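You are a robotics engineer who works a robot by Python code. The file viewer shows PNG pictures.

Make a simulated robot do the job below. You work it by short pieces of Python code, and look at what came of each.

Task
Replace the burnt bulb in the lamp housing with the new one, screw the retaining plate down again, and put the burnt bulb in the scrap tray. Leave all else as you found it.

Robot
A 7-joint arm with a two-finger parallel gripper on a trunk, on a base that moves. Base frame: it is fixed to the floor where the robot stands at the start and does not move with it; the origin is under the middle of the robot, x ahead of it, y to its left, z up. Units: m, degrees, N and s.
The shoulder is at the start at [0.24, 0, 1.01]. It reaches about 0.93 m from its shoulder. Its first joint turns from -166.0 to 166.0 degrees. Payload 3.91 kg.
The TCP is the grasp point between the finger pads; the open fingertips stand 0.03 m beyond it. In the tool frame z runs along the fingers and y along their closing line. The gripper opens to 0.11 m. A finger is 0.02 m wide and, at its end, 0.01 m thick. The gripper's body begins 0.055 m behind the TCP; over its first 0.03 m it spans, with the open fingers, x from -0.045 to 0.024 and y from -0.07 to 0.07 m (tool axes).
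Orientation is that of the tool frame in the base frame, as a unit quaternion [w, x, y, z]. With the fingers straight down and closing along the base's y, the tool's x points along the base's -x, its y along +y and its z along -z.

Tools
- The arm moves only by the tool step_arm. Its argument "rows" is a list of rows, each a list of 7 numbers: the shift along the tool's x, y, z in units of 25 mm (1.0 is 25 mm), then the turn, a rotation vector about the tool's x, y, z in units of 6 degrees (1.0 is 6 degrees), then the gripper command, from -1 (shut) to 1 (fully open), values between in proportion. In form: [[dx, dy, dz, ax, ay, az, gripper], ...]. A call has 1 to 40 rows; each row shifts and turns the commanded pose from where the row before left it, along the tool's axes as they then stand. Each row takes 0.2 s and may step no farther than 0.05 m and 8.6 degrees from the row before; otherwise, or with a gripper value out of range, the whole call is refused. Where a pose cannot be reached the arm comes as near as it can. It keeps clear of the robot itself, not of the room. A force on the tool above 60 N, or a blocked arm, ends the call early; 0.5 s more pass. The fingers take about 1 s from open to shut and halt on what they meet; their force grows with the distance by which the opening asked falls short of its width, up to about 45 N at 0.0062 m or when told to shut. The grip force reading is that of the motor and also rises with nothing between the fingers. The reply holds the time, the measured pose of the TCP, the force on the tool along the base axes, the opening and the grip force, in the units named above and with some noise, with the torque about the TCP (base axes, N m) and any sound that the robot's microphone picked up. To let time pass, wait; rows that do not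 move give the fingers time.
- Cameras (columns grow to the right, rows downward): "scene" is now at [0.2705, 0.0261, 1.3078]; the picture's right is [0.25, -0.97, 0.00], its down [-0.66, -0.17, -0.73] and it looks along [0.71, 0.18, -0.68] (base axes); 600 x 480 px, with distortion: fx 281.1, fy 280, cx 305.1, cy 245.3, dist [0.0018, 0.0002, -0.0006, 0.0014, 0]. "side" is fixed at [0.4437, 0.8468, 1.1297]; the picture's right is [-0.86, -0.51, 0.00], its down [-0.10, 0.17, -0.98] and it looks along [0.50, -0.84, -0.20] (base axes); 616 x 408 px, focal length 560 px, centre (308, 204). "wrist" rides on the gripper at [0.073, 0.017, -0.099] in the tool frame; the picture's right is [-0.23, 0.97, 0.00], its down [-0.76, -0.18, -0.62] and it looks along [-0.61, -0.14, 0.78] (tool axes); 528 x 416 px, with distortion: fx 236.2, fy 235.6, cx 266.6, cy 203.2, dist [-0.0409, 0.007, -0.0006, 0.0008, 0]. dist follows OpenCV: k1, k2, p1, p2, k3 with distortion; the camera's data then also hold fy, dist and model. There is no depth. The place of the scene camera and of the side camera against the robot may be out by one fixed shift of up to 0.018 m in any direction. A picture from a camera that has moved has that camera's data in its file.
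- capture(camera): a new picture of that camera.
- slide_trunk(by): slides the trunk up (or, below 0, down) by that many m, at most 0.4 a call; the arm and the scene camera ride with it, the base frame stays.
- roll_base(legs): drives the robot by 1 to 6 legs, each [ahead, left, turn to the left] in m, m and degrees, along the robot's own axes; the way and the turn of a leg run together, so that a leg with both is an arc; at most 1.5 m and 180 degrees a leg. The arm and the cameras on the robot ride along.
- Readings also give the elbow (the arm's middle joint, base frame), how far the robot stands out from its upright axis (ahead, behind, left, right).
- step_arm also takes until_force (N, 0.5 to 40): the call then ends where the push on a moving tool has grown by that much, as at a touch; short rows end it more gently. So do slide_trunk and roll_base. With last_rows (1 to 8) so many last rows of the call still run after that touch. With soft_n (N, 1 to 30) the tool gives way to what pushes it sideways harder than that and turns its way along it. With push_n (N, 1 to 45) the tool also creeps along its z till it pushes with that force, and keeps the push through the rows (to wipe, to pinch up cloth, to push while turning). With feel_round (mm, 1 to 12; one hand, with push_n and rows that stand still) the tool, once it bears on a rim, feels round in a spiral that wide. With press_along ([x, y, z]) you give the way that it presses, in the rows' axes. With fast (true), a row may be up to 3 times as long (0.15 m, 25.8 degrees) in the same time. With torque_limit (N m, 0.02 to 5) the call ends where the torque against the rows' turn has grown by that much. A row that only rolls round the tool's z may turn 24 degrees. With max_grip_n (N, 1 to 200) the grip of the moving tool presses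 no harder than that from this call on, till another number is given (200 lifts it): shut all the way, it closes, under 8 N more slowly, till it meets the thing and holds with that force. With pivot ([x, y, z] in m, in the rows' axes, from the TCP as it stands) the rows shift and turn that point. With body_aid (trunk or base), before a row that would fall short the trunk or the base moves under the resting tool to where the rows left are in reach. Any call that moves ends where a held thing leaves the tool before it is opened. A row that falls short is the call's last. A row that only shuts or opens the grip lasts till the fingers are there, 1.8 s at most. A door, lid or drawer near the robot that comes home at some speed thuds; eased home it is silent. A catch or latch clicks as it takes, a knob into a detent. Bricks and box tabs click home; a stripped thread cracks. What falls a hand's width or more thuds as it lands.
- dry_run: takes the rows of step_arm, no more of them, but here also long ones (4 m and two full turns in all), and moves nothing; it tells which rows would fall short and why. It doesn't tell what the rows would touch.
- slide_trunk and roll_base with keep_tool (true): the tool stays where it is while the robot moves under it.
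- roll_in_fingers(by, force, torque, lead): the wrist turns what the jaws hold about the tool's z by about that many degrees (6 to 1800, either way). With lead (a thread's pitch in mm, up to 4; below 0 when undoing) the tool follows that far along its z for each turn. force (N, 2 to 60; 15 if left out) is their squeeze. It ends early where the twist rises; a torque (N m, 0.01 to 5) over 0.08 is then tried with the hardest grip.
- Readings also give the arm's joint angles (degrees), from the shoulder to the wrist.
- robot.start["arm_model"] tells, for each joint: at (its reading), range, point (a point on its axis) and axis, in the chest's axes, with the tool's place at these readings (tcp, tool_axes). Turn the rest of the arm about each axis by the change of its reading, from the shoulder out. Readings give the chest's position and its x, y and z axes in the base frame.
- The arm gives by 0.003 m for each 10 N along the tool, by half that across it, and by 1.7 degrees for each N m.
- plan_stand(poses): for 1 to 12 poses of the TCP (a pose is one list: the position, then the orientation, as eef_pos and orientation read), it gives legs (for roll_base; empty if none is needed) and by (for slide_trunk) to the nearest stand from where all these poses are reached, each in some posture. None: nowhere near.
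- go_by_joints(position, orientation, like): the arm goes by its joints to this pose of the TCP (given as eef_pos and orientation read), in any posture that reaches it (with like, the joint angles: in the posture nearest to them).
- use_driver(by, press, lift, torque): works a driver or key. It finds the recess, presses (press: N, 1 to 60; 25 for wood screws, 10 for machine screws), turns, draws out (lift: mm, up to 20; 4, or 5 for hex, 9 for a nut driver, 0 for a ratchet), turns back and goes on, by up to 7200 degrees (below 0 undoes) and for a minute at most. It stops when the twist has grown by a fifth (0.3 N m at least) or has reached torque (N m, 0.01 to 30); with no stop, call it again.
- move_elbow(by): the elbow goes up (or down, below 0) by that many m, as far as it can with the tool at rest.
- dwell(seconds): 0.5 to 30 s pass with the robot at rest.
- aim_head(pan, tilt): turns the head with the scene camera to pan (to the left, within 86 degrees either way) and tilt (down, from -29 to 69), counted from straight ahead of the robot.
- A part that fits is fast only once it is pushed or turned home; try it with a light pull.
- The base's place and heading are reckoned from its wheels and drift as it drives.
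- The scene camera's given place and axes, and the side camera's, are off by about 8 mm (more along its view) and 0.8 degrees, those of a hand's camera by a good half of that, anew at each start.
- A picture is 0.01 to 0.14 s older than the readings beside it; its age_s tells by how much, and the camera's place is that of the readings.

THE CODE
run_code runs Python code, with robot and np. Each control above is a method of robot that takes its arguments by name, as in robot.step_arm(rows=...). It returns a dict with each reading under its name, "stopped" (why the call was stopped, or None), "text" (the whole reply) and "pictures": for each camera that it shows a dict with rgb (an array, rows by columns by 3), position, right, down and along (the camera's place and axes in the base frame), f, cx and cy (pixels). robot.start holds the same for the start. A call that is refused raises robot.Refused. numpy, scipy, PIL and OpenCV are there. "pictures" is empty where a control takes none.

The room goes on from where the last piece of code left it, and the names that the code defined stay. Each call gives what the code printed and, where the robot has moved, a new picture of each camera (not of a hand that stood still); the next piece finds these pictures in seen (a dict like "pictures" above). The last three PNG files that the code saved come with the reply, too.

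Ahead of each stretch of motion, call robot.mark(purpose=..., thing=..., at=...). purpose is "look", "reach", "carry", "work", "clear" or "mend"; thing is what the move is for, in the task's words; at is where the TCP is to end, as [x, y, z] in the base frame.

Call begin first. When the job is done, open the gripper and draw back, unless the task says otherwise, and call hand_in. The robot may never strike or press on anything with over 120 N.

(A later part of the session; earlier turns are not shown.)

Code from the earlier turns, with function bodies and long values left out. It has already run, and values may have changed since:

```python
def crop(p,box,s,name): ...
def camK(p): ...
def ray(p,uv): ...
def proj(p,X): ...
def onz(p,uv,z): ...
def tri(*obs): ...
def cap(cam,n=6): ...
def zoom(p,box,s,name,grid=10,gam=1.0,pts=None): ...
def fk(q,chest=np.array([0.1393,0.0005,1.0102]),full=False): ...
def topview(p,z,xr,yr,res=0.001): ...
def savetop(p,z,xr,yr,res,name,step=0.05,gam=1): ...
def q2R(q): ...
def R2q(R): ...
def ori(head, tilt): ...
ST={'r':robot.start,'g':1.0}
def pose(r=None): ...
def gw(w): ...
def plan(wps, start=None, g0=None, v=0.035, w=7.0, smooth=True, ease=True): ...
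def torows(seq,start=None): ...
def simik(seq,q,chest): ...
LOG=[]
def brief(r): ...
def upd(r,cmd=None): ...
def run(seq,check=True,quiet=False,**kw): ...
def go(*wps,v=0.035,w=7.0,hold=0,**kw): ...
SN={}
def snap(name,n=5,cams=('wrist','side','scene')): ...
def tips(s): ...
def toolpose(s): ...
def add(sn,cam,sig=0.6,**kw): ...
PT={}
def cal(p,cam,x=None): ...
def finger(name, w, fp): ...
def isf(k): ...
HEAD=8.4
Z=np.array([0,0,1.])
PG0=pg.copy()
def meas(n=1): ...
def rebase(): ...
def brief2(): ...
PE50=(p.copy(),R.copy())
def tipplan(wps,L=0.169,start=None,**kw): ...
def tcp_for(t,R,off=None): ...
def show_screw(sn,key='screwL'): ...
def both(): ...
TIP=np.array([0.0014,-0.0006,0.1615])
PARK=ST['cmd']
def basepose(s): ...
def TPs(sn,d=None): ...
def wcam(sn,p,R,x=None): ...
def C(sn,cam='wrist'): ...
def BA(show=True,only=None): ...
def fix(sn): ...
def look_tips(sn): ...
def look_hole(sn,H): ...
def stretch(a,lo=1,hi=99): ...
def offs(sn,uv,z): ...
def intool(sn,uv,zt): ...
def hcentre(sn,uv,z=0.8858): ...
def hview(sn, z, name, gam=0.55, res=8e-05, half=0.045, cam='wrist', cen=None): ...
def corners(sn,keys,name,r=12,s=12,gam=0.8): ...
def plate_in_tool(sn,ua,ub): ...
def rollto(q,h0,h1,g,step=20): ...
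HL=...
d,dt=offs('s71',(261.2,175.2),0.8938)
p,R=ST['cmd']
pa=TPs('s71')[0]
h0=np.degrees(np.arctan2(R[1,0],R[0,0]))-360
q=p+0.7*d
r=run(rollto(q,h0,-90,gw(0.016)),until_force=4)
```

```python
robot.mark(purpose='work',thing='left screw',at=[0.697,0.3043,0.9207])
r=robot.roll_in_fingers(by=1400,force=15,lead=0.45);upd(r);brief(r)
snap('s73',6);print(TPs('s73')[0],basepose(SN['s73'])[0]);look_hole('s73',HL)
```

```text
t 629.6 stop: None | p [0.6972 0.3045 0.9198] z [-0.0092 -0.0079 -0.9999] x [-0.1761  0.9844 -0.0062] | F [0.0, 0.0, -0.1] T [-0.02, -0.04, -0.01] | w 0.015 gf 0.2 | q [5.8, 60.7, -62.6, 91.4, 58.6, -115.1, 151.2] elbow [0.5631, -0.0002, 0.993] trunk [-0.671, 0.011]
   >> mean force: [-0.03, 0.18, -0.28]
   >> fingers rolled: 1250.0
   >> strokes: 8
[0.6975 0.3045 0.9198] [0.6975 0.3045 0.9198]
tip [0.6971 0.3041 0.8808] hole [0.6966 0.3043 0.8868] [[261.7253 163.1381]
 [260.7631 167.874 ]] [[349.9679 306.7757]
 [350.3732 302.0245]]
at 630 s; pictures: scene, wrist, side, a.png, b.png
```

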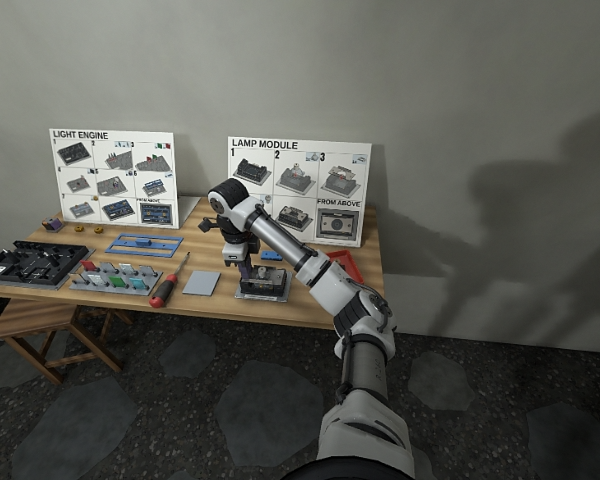

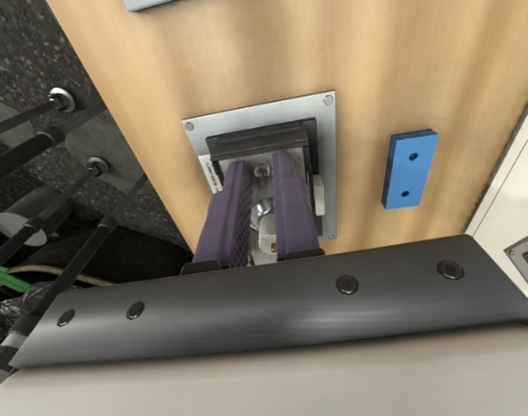

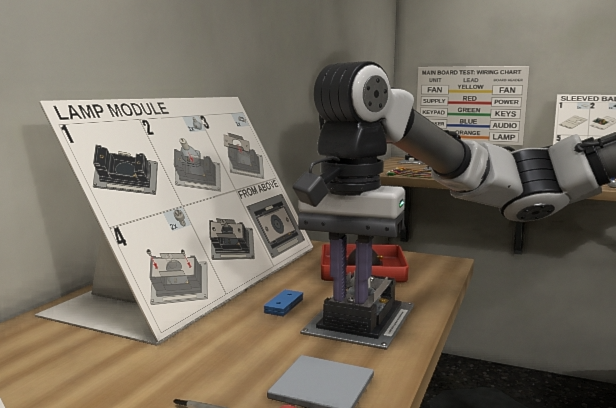

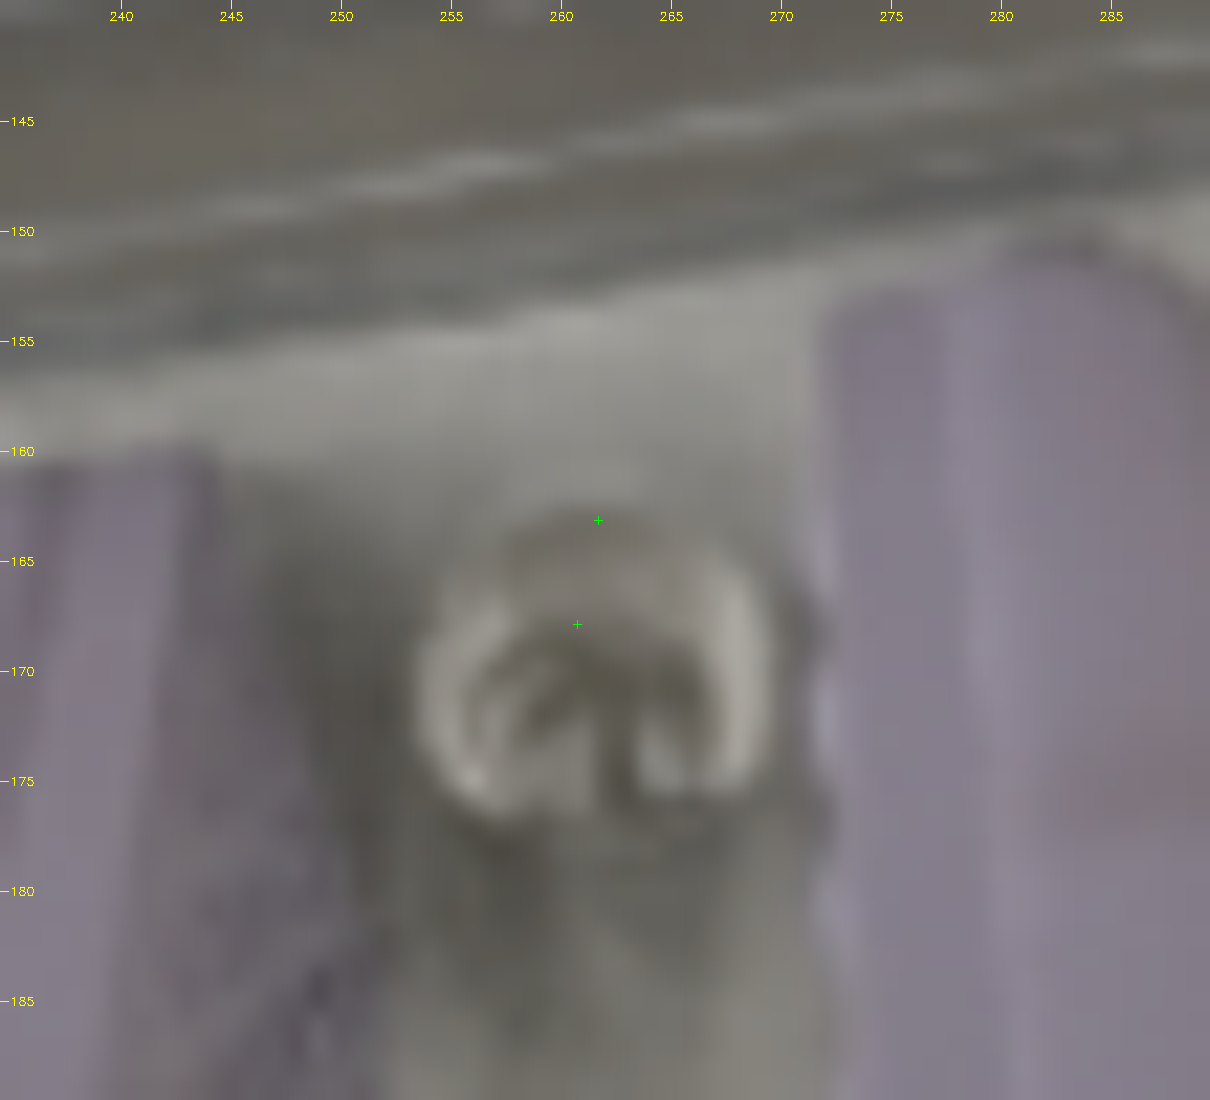

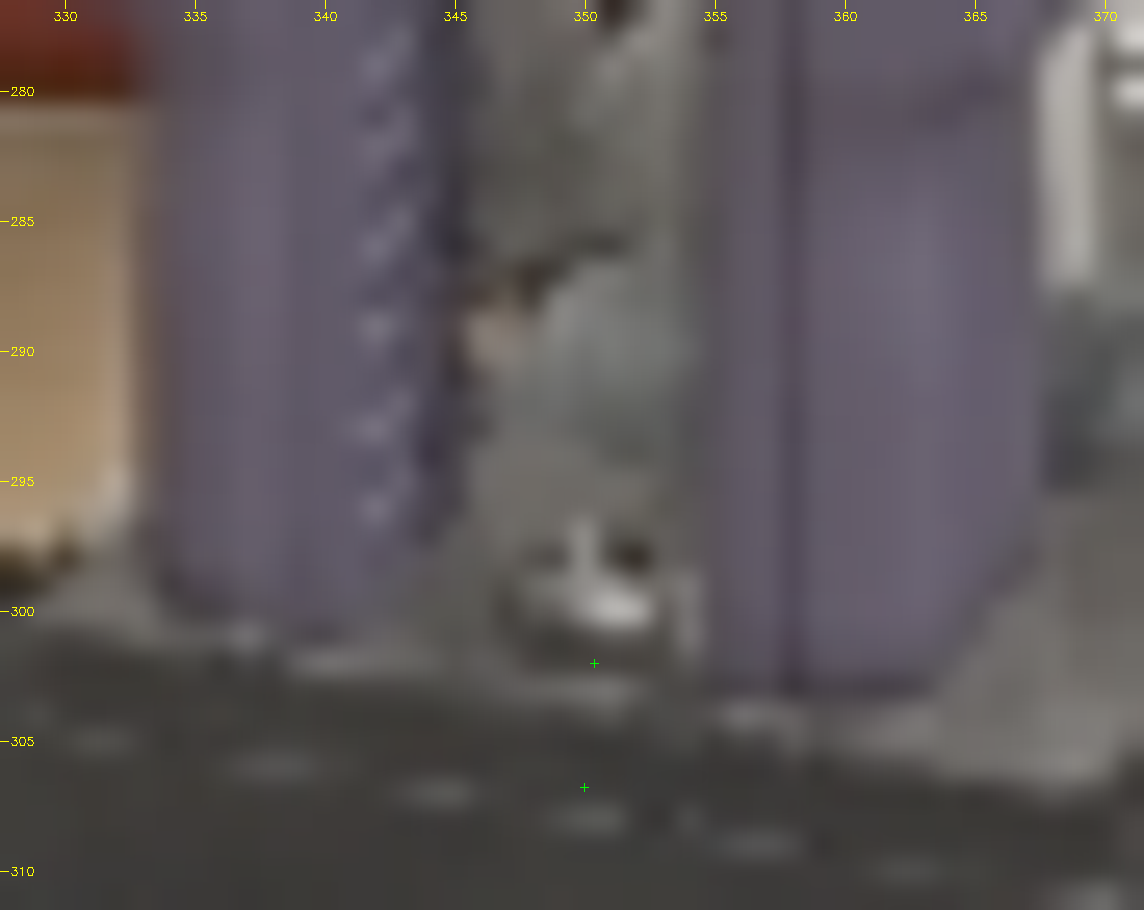

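```python
for i,l in enumerate(LOG):
    if i<30: print(i,l['time_s'],l['eef_pos'],l['width'],l['joint angles'],l['elbow'],l['trunk travel left (down, up)'],(l['stopped'] or '')[:30])
print(list(SN.keys()))
print(PARK,PE50,PG0)
```

```text
0 2.2 [0.446, 0.3329, 1.1599] 0.1101 [-2.5, 95.8, -59.1, 114.9, 109.8, -114.9, 123.5] [0.5971, 0.0456, 1.2024] [-0.665, 0.017] 
1 5.7 [0.6283, 0.4182, 1.0907] 0.0801 [-5.4, 100.1, -80.0, 81.9, 99.0, -101.2, -6.0] [0.5888, 0.0661, 1.2231] [-0.665, 0.017] 
2 9.6 [0.7846, 0.5306, 0.9275] 0.0578 [-25.3, 91.7, -106.7, 55.1, 60.2, -71.6, -92.5] [0.551, 0.1842, 1.1563] [-0.665, 0.017] 
3 11.1 [0.8238, 0.533, 0.8829] 0.0578 [-31.1, 85.4, -106.0, 37.5, 59.8, -64.2, -100.6] [0.5281, 0.2133, 1.1184] [-0.665, 0.017] 
4 12.4 [0.8234, 0.5334, 0.8836] 0.0325 [-31.2, 85.4, -106.0, 37.4, 59.7, -64.1, -100.7] [0.5281, 0.2133, 1.1184] [-0.671, 0.011] 
5 15.6 [0.5926, 0.502, 0.8905] 0.0325 [-20.0, 91.8, -108.2, 93.7, 52.4, -85.3, -66.8] [0.5673, 0.1557, 1.1618] [-0.665, 0.017] 
6 17.2 [0.5919, 0.5019, 0.8847] 0.0322 [-20.2, 91.1, -108.7, 93.4, 51.7, -85.1, -66.4] [0.5668, 0.1542, 1.155] [-0.676, 0.006] 
7 20.3 [0.5983, 0.503, 0.868] 0.0454 [-34.8, 88.6, -131.0, 88.8, 19.9, -106.0, -45.2] [0.5199, 0.2262, 1.1176] [-0.676, 0.006] 
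8 21.7 [0.5984, 0.503, 0.8683] 0.0325 [-34.8, 88.6, -131.0, 88.8, 19.9, -106.0, -45.2] [0.5199, 0.2262, 1.1176] [-0.667, 0.016] 
9 23.6 [0.616, 0.4898, 1.0134] 0.0 [-20.4, 104.5, -111.4, 103.2, 39.3, -97.9, -60.0] [0.5578, 0.1532, 1.2327] [-0.666, 0.017] stopped in row 8: the held thi
10 25.3 [0.5996, 0.5013, 0.8974] 0.0502 [-33.1, 91.7, -128.7, 91.9, 20.9, -106.5, -47.0] [0.527, 0.223, 1.1392] [-0.666, 0.017] 
11 26.5 [0.601, 0.5057, 0.8673] 0.0502 [-34.5, 88.1, -130.1, 87.7, 19.3, -105.3, -46.4] [0.5205, 0.2252, 1.1157] [-0.666, 0.017] 
12 27.9 [0.601, 0.5057, 0.8674] 0.0326 [-34.5, 88.1, -130.1, 87.7, 19.3, -105.3, -46.4] [0.5205, 0.2252, 1.1157] [-0.666, 0.017] 
13 29.6 [0.6024, 0.505, 0.8886] 0.0326 [-33.9, 92.4, -129.6, 91.3, 22.0, -106.1, -46.7] [0.5247, 0.2245, 1.1327] [-0.666, 0.017] 
14 35.1 [0.6981, 0.3046, 1.0955] 0.0326 [11.1, 100.9, -79.1, 87.6, 100.5, -101.1, -51.6] [0.5898, -0.0357, 1.2242] [-0.664, 0.018] 
15 36.4 [0.6947, 0.3068, 1.0609] 0.0326 [11.5, 98.4, -81.6, 89.7, 98.3, -98.2, -50.8] [0.5898, -0.0415, 1.2074] [-0.664, 0.018] 
16 36.9 [0.6963, 0.3043, 1.0605] 0.0326 [11.9, 98.3, -81.6, 90.0, 98.3, -98.3, -50.4] [0.5935, -0.0378, 1.2097] [-0.664, 0.018] 
17 90.4 [0.6963, 0.305, 1.055] 0.0329 [9.7, 88.8, -73.6, 89.8, 88.7, -106.9, -134.4] [0.5996, -0.0272, 1.1613] [-0.671, 0.012] 
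18 94.9 [0.7064, 0.2208, 1.0593] 0.0329 [24.7, 103.0, -85.9, 97.8, 103.1, -92.2, 3.8] [0.572, -0.1134, 1.2441] [-0.672, 0.01] 
19 95.4 [0.7078, 0.2221, 1.0575] 0.0329 [24.6, 102.9, -86.0, 97.7, 102.9, -92.1, 3.6] [0.5727, -0.1144, 1.2433] [-0.672, 0.01] 
20 123.1 [0.709, 0.2207, 1.0515] 0.0329 [24.2, 96.6, -81.7, 97.8, 97.8, -96.9, -8.0] [0.5812, -0.1143, 1.2095] [-0.674, 0.009] 
21 130.1 [0.602, 0.5032, 0.8736] 0.0324 [-34.9, 89.3, -130.8, 88.4, 20.9, -105.6, -45.2] [0.521, 0.2276, 1.1248] [-0.676, 0.007] 
22 131.7 [0.6012, 0.504, 0.8673] 0.0324 [-35.1, 88.5, -131.0, 87.5, 20.5, -105.3, -45.0] [0.5192, 0.2293, 1.1183] [-0.668, 0.014] stopped in row 4: the force on
23 132.9 [0.6012, 0.504, 0.8673] 0.0504 [-35.1, 88.4, -131.0, 87.5, 20.5, -105.3, -45.0] [0.5192, 0.2293, 1.1183] [-0.668, 0.014] 
24 138.1 [0.6974, 0.3048, 0.9411] 0.0206 [12.4, 86.1, -89.3, 92.1, 86.2, -91.0, -18.4] [0.598, -0.0436, 1.1424] [-0.668, 0.014] 
25 140.3 [0.6971, 0.3029, 0.9262] 0.0156 [12.6, 84.5, -89.2, 92.5, 84.3, -91.0, 21.8] [0.5964, -0.0421, 1.1278] [-0.682, 0.0] 
26 142.3 [0.6978, 0.3041, 0.9208] 0.0156 [12.6, 84.0, -89.5, 92.3, 83.8, -90.7, 21.7] [0.6, -0.044, 1.1266] [-0.676, 0.006] stopped in row 8: the force on
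27 143.7 [0.6975, 0.3042, 0.9208] 0.0075 [12.6, 84.0, -89.5, 92.3, 83.8, -90.7, 21.7] [0.6, -0.044, 1.1266] [-0.676, 0.006] 
28 199.3 [0.6966, 0.3051, 0.9224] 0.0146 [5.7, 58.0, -60.7, 92.8, 55.0, -115.2, 11.7] [0.5556, -0.0001, 0.9875] [-0.677, 0.006] 
29 201.2 [0.6963, 0.3049, 0.9228] 0.0146 [11.6, 97.7, -102.2, 93.0, 96.7, -76.7, 21.4] [0.5978, -0.0384, 1.2001] [-0.677, 0.006] 
['s0', 's1', 's2', 's3', 's4', 's5', 's6', 's7', 's8', 's9', 's10', 's11', 's12', 's13', 's14', 's15', 's16', 's17', 's18', 's19', 's20', 's21', 's22', 's23', 's24', 's25', 's26', 's27', 's28', 's29', 's30', 's31', 's32', 's33', 's34', 's35', 's36', 's37', 's38', 's39', 's40', 's41', 's42', 's43', 's44', 's45', 's46', 's47', 's48', 's49', 's50', 's51', 's52', 's53', 's54', 's55', 's56', 's57', 's58', 's59', 's60', 's61', 's62', 's63', 's64', 's65', 's66', 's67', 's68', 's69', 's70', 's71', 's72', 's73']
(array([0.6012, 0.5037, 0.8676]), array([[ 0.0794,  0.1427,  0.9866],
       [ 0.0095, -0.9898,  0.1424],
       [ 0.9968, -0.0019, -0.0799]])) (array([0.5928, 0.5011, 0.8834]), array([[ 0.7607,  0.1413,  0.6336],
       [ 0.1091, -0.99  ,  0.0898],
       [ 0.6399,  0.0008, -0.7684]])) [0.8255 0.5342 0.8835]
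at 630 s; pictures: none, as the robot has not moved
```

```python
AM=robot.start['arm_model'];print(AM)
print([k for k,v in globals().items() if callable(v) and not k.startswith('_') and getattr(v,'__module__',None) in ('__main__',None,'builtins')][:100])
for i in range(82,90): l=LOG[i];print(i,l['time_s'],l['eef_pos'],l['width'],l['joint angles'],l['elbow'])
```

```text
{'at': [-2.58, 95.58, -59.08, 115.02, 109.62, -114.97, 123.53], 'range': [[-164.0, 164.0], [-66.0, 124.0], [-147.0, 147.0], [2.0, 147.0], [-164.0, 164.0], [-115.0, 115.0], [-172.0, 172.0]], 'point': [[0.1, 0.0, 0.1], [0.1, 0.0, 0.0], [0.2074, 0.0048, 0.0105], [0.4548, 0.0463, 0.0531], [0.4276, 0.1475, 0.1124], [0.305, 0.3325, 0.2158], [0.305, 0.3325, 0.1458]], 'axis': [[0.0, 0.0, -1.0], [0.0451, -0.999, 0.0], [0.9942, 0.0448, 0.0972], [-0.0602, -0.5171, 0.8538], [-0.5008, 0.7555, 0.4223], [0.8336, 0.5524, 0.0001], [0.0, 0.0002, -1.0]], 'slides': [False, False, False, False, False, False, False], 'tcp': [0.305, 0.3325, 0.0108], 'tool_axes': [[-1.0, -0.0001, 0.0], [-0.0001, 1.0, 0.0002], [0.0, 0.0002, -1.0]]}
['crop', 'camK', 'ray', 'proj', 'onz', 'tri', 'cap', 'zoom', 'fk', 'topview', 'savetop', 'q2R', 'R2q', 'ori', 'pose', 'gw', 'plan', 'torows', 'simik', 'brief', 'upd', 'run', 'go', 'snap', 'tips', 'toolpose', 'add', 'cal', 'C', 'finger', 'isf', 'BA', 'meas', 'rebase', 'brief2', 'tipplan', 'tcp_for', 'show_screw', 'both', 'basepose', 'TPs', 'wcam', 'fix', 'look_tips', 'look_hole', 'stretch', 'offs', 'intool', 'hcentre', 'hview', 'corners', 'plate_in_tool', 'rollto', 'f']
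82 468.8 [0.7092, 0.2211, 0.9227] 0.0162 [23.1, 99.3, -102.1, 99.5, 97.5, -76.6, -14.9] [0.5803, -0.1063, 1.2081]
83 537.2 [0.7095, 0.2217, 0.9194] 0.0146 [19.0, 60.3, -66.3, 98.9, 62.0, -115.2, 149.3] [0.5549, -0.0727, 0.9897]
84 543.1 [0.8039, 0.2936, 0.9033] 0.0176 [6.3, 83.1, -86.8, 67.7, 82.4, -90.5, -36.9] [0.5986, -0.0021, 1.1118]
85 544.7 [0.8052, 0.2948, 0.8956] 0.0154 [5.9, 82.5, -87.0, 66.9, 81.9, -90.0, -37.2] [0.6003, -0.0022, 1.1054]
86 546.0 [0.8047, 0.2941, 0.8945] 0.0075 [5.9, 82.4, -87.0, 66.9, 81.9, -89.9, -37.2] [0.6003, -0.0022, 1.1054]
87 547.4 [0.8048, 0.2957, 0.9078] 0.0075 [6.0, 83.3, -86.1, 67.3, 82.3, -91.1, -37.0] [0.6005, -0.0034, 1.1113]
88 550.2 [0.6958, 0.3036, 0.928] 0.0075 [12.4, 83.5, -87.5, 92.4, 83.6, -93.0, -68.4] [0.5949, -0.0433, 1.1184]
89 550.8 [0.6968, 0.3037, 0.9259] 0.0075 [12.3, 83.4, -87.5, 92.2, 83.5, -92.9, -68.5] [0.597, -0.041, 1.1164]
at 630 s; pictures: none, as the robot has not moved
```

```python
ST['cmd']=both();p,R=ST['cmd'];ST['g']=gw(0.015)
h0=np.degrees(np.arctan2(R[1,0],R[0,0]))-360;print(h0)
pg=np.array([0.6015,0.5037,0.8675])
robot.mark(purpose='reach',thing='screwdriver',at=[float(a) for a in pg])
seq=plan([(p+Z*0.035,ori(h0,90),gw(0.016))],v=0.015,ease=False)
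# rolling back while moving
st=seq[-1]; a=st[0].copy(); b=np.array([0.685,0.345,0.995]); n=11
hs=np.linspace(h0,-35,n+1)[1:]
for i,h in enumerate(hs):
    f=(i+1)/n
    pp=a+(b-a)*np.array([f*f,f*f,f**0.8])
    seq.append([pp,ori(h,90),gw(0.016+0.02*f)])
seq+=plan([([0.665,0.40,1.0],ori(-10,72),gw(0.04)),([0.63,0.47,0.985],ori(8.4,42),gw(0.05)),(pg+np.array([0,0,0.05]),ori(8.4,9),gw(0.05)),(pg+np.array([0,0,0.028]),ori(8.4,4.8),gw(0.05))],start=(seq[-1][0],seq[-1][1]),g0=seq[-1][2],v=0.03,w=7)
print(len(seq))
d=robot.dry_run(rows=torows(seq[:40]));print(d['text'])
```

```text
-259.77481591758107
31
every row is in reach
at 630 s; pictures: scene, wrist, side
```

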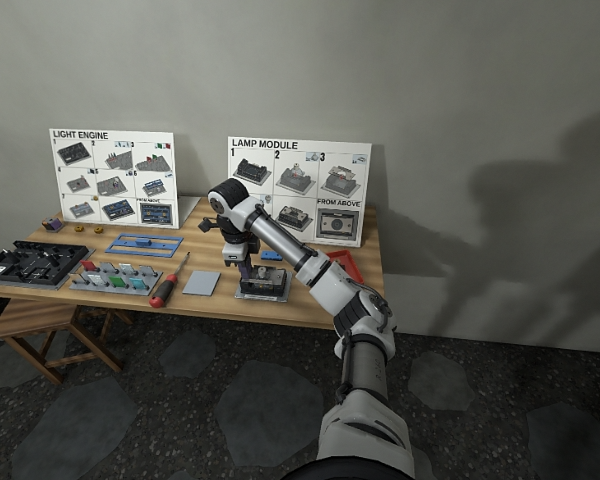

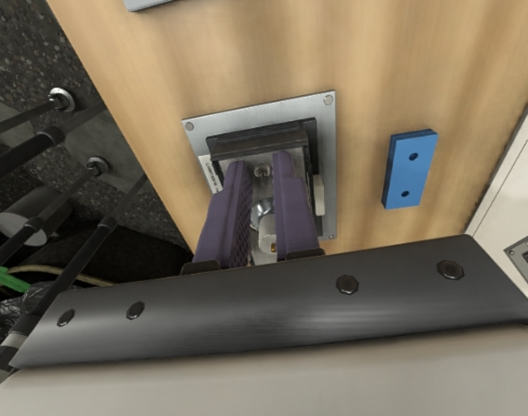

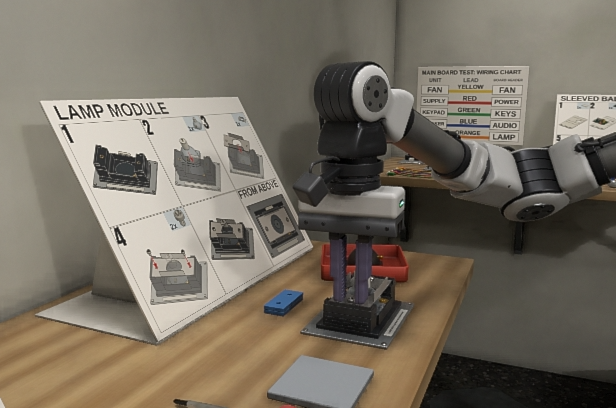

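```python
try:
    r=run(seq[:14],quiet=True);print(r['elbow'],r['joint angles'],r['stopped'])
    if r['elbow'][2]>1.05 and not r['stopped']:
        r=run(seq[14:])
        snap('s74',5)
except robot.Refused as e: print('refused',e)
```

```text
refused row 4 steps farther than a row can; nothing moved
at 630 s; pictures: scene, wrist, side
```

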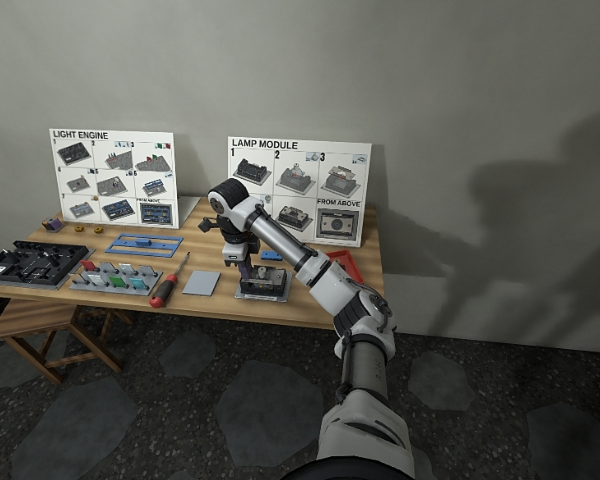

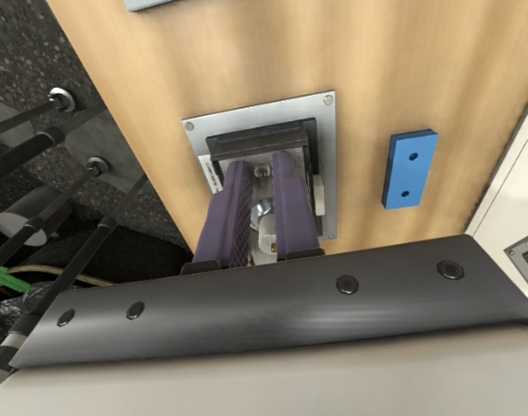

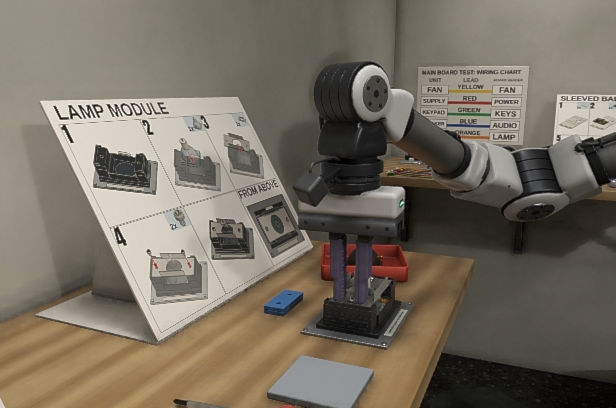

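```python
seq=plan([(p+Z*0.03,ori(h0+8,90),gw(0.016))],v=0.012,ease=False)
a=seq[-1][0].copy(); b=np.array([0.675,0.375,0.995]); n=27
hs=np.linspace(h0+8,-30,n+1)[1:]
for i,h in enumerate(hs):
    f=(i+1)/n
    seq.append([a+(b-a)*np.array([f*f,f*f,f**0.7]),ori(h,90),gw(0.016+0.024*f)])
k=len(seq)
seq+=plan([([0.658,0.42,0.997],ori(-10,72),gw(0.045)),([0.63,0.47,0.98],ori(8.4,42),gw(0.05)),(pg+np.array([0,0,0.05]),ori(8.4,9),gw(0.05)),(pg+np.array([0,0,0.028]),ori(8.4,4.8),gw(0.05))],start=(seq[-1][0],seq[-1][1]),g0=seq[-1][2],v=0.03,w=7)
r=run(seq[:k],quiet=True);print(r['elbow'],r['joint angles'],r['stopped'])
if r['elbow'][2]>1.05 and not r['stopped']:
    r=run(seq[k:])
    snap('s74',5)
```

```text
[0.5987, 0.0258, 1.1516] [1.3, 88.1, -81.4, 85.3, 87.4, -98.6, -66.4] None
t 640.2 stop: None | p [0.6015 0.504  0.8968] z [ 0.9858  0.1461 -0.0823] x [0.0811 0.0145 0.9966] | F [-0.1, -0.2, 0.5] T [0.01, 0.01, 0.02] | w 0.0487 gf 0.0 | q [-31.7, 88.6, -126.0, 90.7, 17.2, -107.1, -50.1] elbow [0.5307, 0.2122, 1.1253] trunk [-0.665, 0.017]
   >> joints allow a turn about the tool's z of: [280.0, -140.0]
   err [0.  0.3 1.3] [-0.1259 -0.0982  0.0427]
at 640 s; pictures: scene, wrist, side
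```

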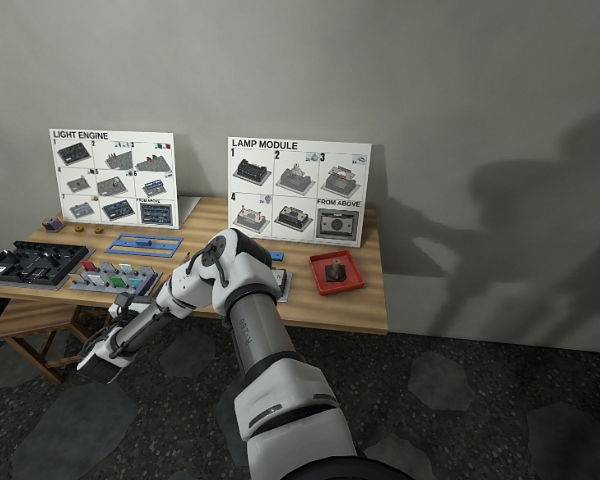

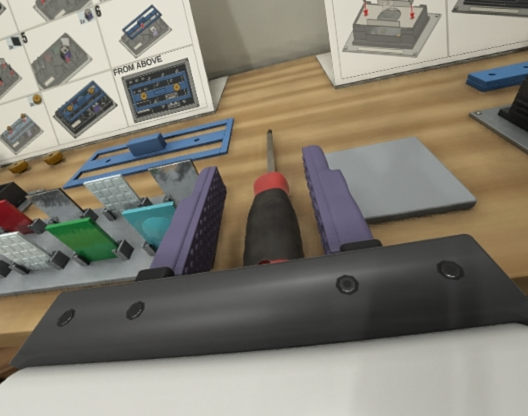

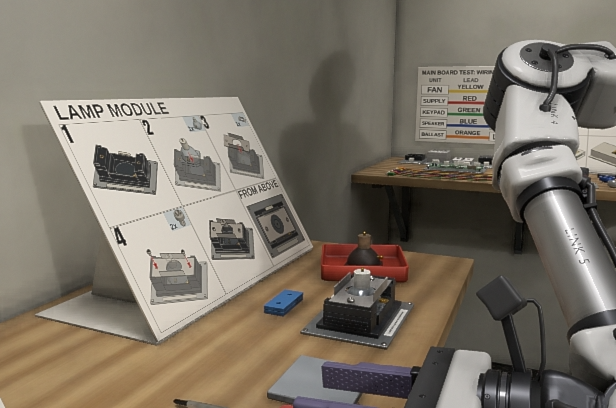

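```python
s=SN['s74'];c=C('s74')
Rg=ori(8.4,4.8)
ax=[pg+Rg[:,2]*t for t in (-0.03,-0.015,0,0.03,0.06,0.1,0.13,0.1615)]
zoom(s['wrist'],(190,110,350,280),7,'a.png',pts=proj(c,ax),gam=0.7)
print(proj(c,ax))
tip=onz(c,(269.3,129.8),0.8542);print('tip',tip, ax[-1])
for k in SN:
    try: print(k,np.round(SN[k]['pose'][0],4),SN[k]['width']) if int(k[1:])<24 else None
    except Exception as e: pass
```

```text
[[275.151  281.5896]
 [274.1577 257.0283]
 [273.328  236.5178]
 [272.0241 204.302 ]
 [271.0492 180.2288]
 [270.0796 156.2989]
 [269.52   142.4926]
 [269.0408 130.6688]]
tip [0.7623 0.527  0.8542] [0.7607 0.5272 0.854 ]
s0 [0.4447 0.333  1.0212] 0.11
s1 [0.6283 0.4182 1.0907] 0.0801
s2 [0.7846 0.5306 0.9275] 0.0578
s3 [0.8234 0.5334 0.8836] 0.0325
s4 [0.5926 0.502  0.8905] 0.0325
s5 [0.5983 0.503  0.868 ] 0.0454
s6 [0.5984 0.503  0.8683] 0.0325
s7 [0.616  0.4898 1.0134] 0.0
s8 [0.5996 0.5013 0.8974] 0.0502
s9 [0.601  0.5057 0.8674] 0.0326
s10 [0.6024 0.505  0.8886] 0.0326
s11 [0.6981 0.3046 1.0955] 0.0326
s12 [0.6947 0.3068 1.0609] 0.0326
s13 [0.6963 0.3043 1.0605] 0.0326
s14 [0.6963 0.305  1.055 ] 0.0329
s15 [0.7064 0.2208 1.0593] 0.0329
s16 [0.709  0.2207 1.0515] 0.0329
s17 [0.602  0.5032 0.8736] 0.0324
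s18 [0.6012 0.504  0.8673] 0.0504
s19 [0.6974 0.3048 0.9411] 0.0206
s20 [0.6978 0.3041 0.9208] 0.0156
s21 [0.6975 0.3042 0.9208] 0.0075
s22 [0.6966 0.3051 0.9224] 0.0146
s23 [0.6963 0.3049 0.9228] 0.0146
at 640 s; pictures: a.png
```

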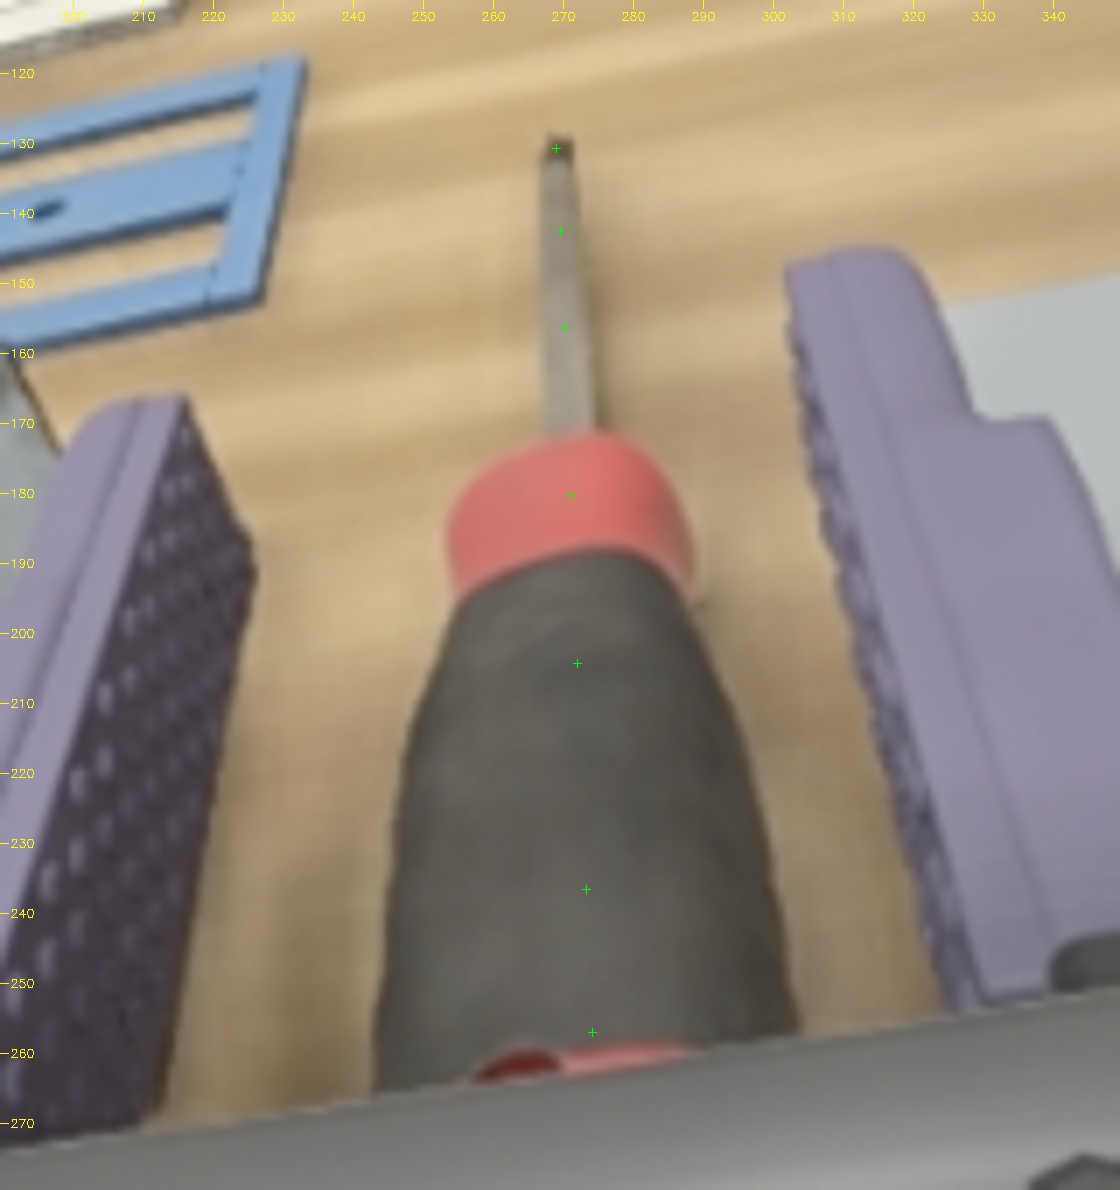

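```python
r=go((pg,Rg,gw(0.048)),v=0.008,until_force=6)
if not r['stopped']:
    r=run([[pg,Rg,-1]]*3,max_grip_n=200,quiet=True);print(r['width'],r['gripper_force'],r['ft_force'])
    snap('s75',3)
    robot.mark(purpose='carry',thing='screwdriver',at=[0.6969,0.3042,1.06])
    r=go((pg+Z*0.02,Rg,-1),v=0.004)
    snap('s76',5)
    zoom(SN['s76']['wrist'],(220,85,310,200),9,'a.png',gam=0.7,grid=5)
    zoom(SN['s10']['wrist'],(220,85,310,200),9,'b.png',gam=0.7,grid=5)
```

```text
t 641.9 stop: None | p [0.6017 0.5046 0.8674] z [ 0.9858  0.1446 -0.0852] x [0.0838 0.016  0.9964] | F [0.4, -0.5, -1.1] T [-0.01, 0.0, 0.02] | w 0.0487 gf 0.0 | q [-32.8, 85.3, -127.3, 87.4, 15.6, -106.2, -48.9] elbow [0.5226, 0.2182, 1.1057] trunk [-0.672, 0.011]
   >> joints allow a turn about the tool's z of: [270.0, -140.0]
   err [ 0.2  0.9 -0.1] [-0.2219  0.057  -0.0351]
0.0329 45.0 [0.2, 0.6, 0.7]
t 644.6 stop: None | p [0.6018 0.5058 0.8874] z [ 0.9864  0.139  -0.088 ] x [0.0866 0.016  0.9961] | F [0.0, -0.2, -1.3] T [0.0, 0.04, -0.02] | w 0.0329 gf 44.4 | q [-32.0, 87.1, -125.8, 89.3, 16.5, -107.1, -50.4] elbow [0.5311, 0.2131, 1.1173] trunk [-0.672, 0.011]
   >> joints allow a turn about the tool's z of: [270.0, -140.0]
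   err [ 0.3  2.1 -0.1] [-0.2473  0.2174 -0.3584]
at 645 s; pictures: scene, wrist, side, a.png, b.png
```

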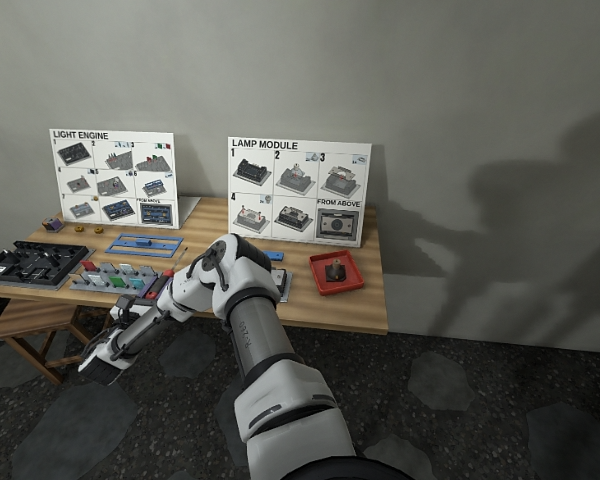

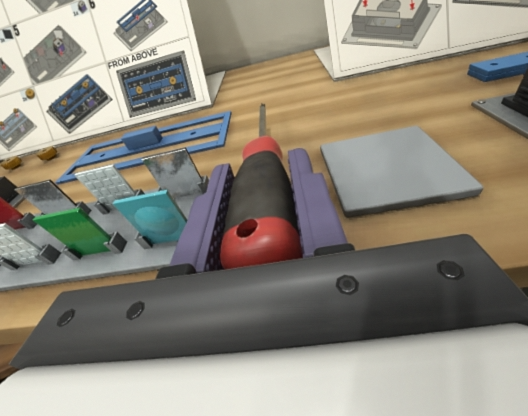

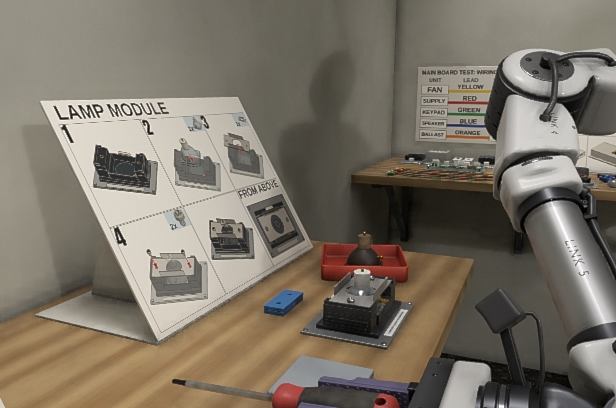

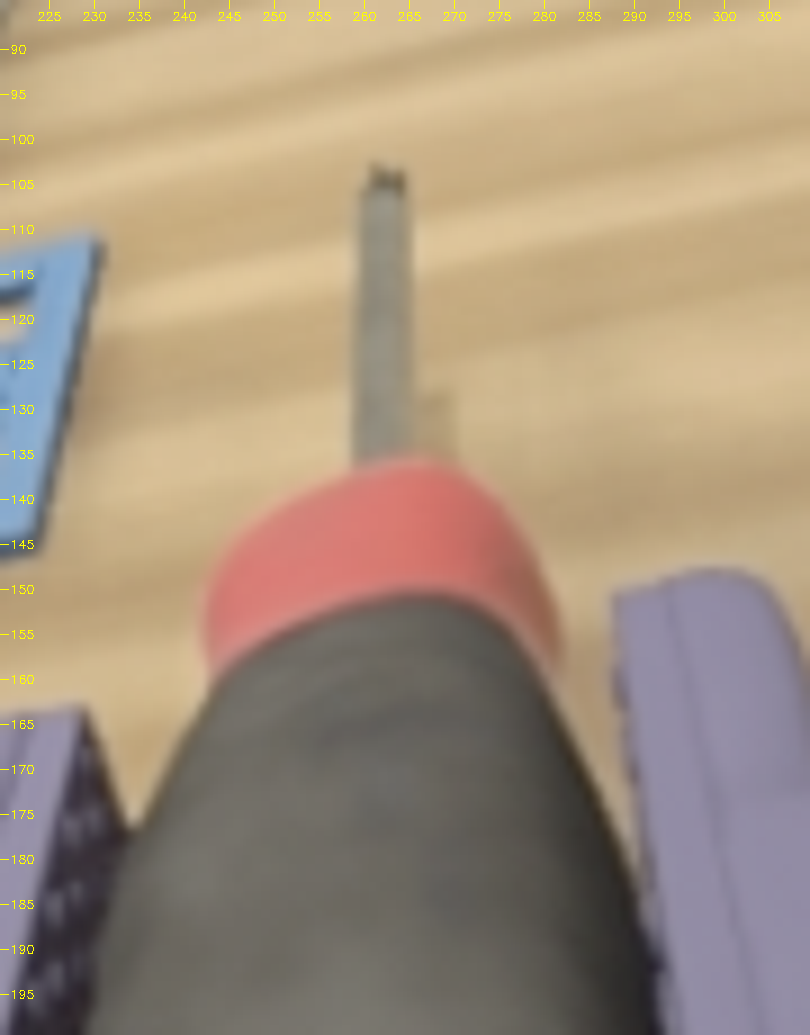

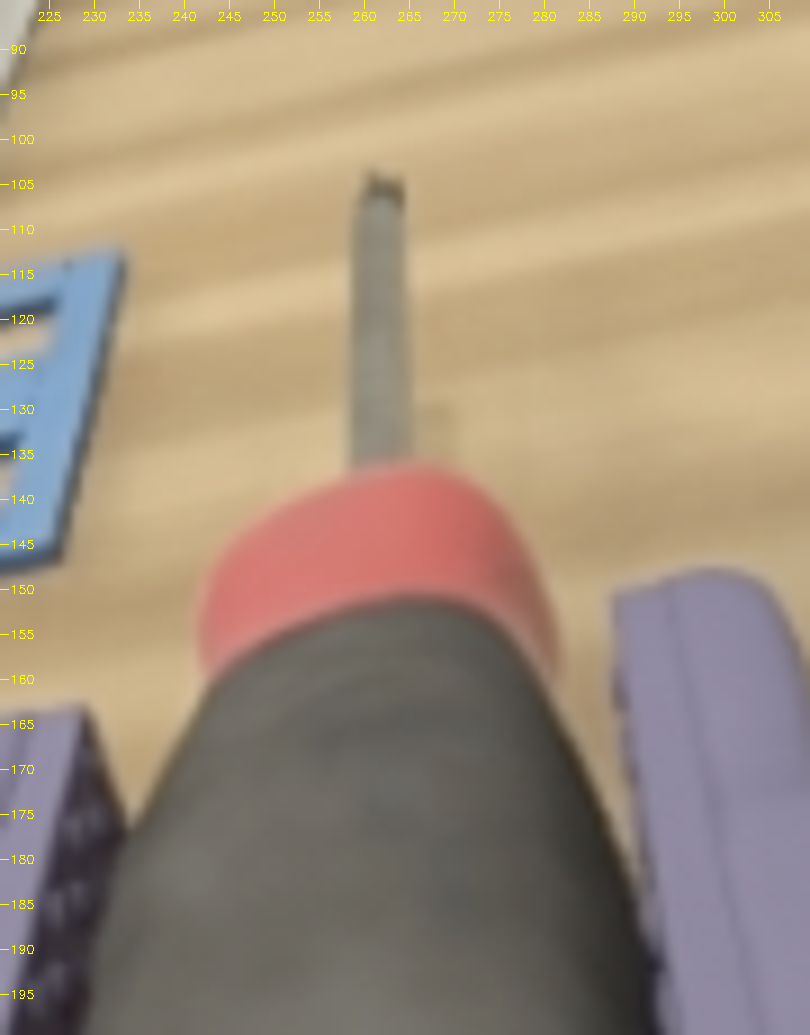

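```python
print(TIP, intool('s76',(262.6,103.5),0.1615), intool('s10',(262.3,104.5),0.1615))
p,R=ST['cmd'];tip0=p+R[:,2]*0.164
SL=np.array([0.6968,0.3042,0.890]);SR=np.array([0.7083,0.2212,0.890])
Rd=ori(-95,90)
TIP=intool('s76',(262.6,103.5),0.1615)
tcp=tcp_for(SL+Z*0.03,Rd);tgt=tcp+Rd[:,2]*0.164
seq=tipplan([(tip0+Z*0.015,ori(HEAD,12),None),([0.755,0.52,0.915],ori(HEAD,45),None),([0.74,0.44,0.955],ori(HEAD-20,72),None),([0.705,0.33,0.95],ori(-65,88),None),(tgt+Z*0.012,ori(-90,90),None),(tgt,Rd,None)],L=0.164,v=0.018,w=5.5)
print(len(seq))
r=run(seq)
snap('s77',6);PT['screwL']=SL;PT['screwR']=SR;show_screw('s77','screwL')
```

```text
[ 0.0014 -0.0006  0.1615] [0.0019 0.0001 0.1615] [ 0.0009 -0.0004  0.1615]
31
t 651.2 stop: None | p [0.6972 0.3068 1.0833] z [ 0.0015  0.0014 -1.    ] x [-0.0862 -0.9963 -0.0015] | F [-0.2, -0.9, 0.0] T [-0.03, 0.01, -0.01] | w 0.0329 gf 44.9 | q [11.4, 102.7, -83.0, 88.0, 102.5, -97.2, -6.9] elbow [0.5905, -0.0366, 1.2361] trunk [-0.665, 0.017]
   >> joints allow a turn about the tool's z of: [180.0, -160.0]
   err [0.1011 0.7634 1.8   ] [ 0.0774 -0.0845  0.0561]
[array([0.6967, 0.3039, 0.92  ]), array([0.6968, 0.3042, 0.89  ])]
at 651 s; pictures: scene, wrist, side, a.png, b.png
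```

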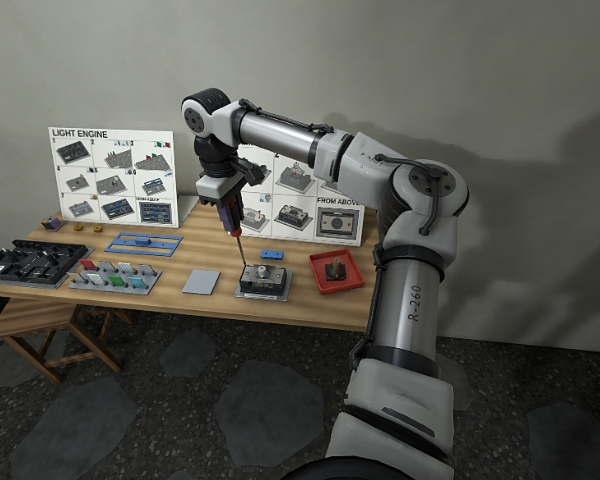

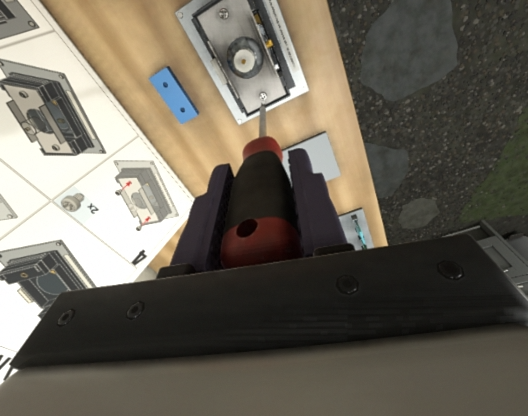

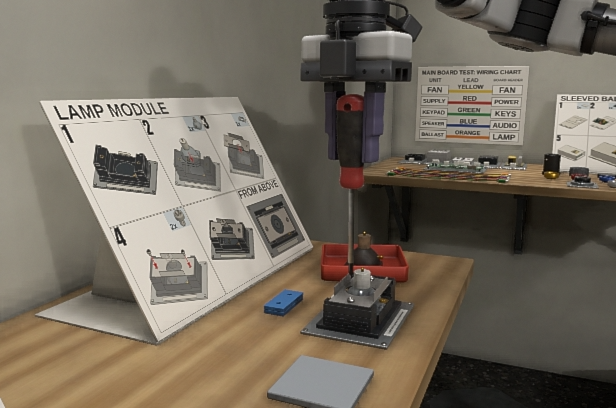

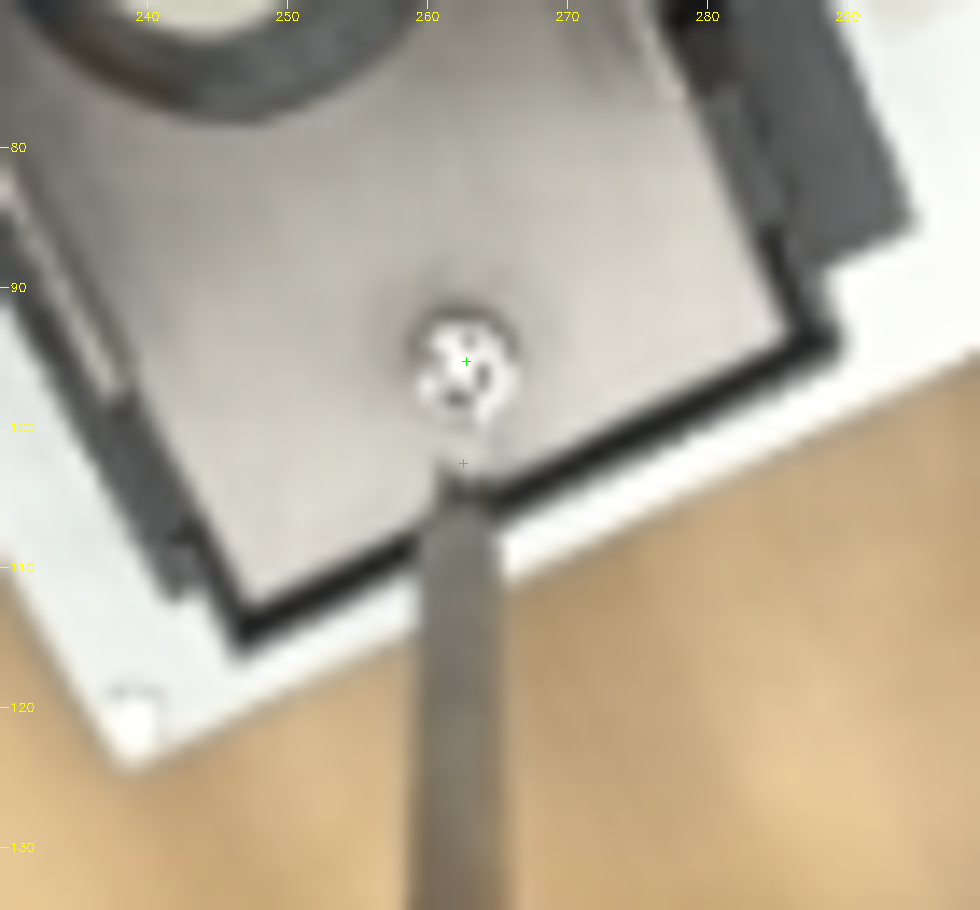

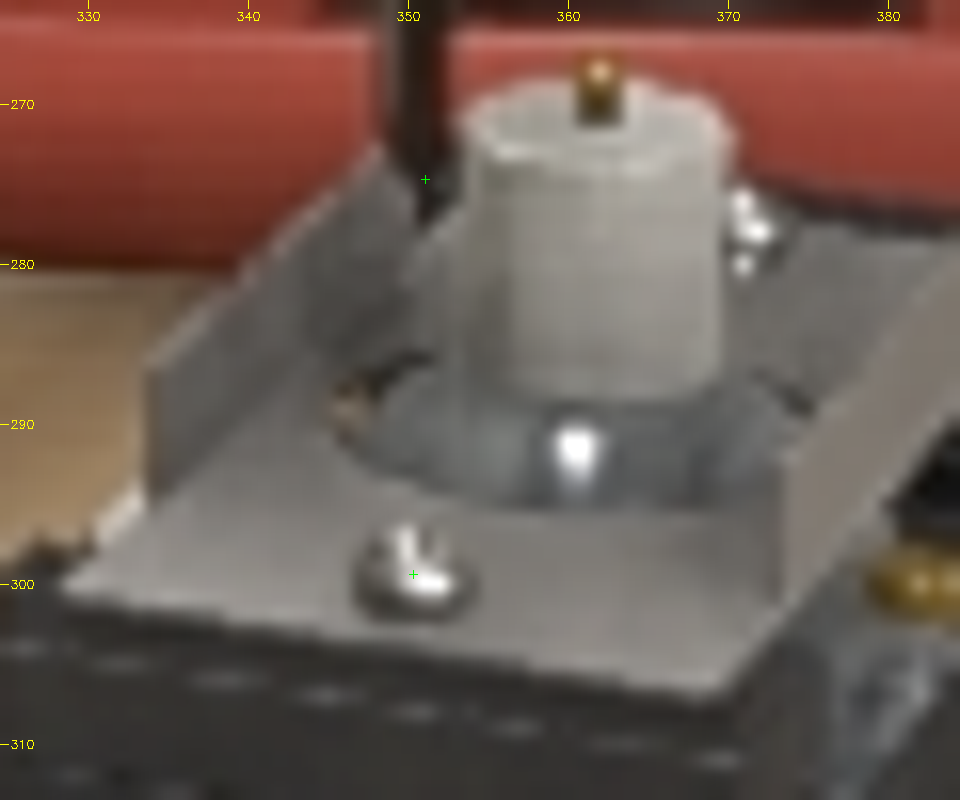

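```python
p,R=TPs('s77');X=onz(C('s77'),(262.6,96.3),0.8905);t=p+R@TIP
print(X,t,X-t,ST['cmd'][0],p)
q=ST['cmd'][0]+np.array([(X-t)[0],(X-t)[1],0])*0.8;q[2]=0.8975+0.1615
robot.mark(purpose='work',thing='left screw',at=[float(a) for a in q])
r=go((q,Rd,-1),v=0.008,hold=1,until_force=4)
snap('s78',6);show_screw('s78','screwL')
```

```text
[0.6973 0.305  0.8905] [0.6969 0.3045 0.9209] [ 0.0004  0.0005 -0.0304] [0.6971 0.306  1.0815] [0.6973 0.3063 1.0824]
t 652.8 stop: None | p [0.698  0.3074 1.0596] z [-0.0015 -0.0013 -1.    ] x [-0.0946 -0.9955  0.0015] | F [1.3, 0.1, -0.9] T [0.01, 0.0, 0.03] | w 0.0329 gf 44.8 | q [11.7, 102.0, -85.0, 88.9, 102.0, -95.1, -6.3] elbow [0.5916, -0.0364, 1.2261] trunk [-0.665, 0.017]
   >> joints allow a turn about the tool's z of: [180.0, -160.0]
   err [0.5962 0.9647 0.6   ] [-0.0774  0.0845 -0.4295]
[array([0.6957, 0.3047, 0.8987]), array([0.6968, 0.3042, 0.89  ])]
at 653 s; pictures: scene, wrist, side, a.png, b.png
```

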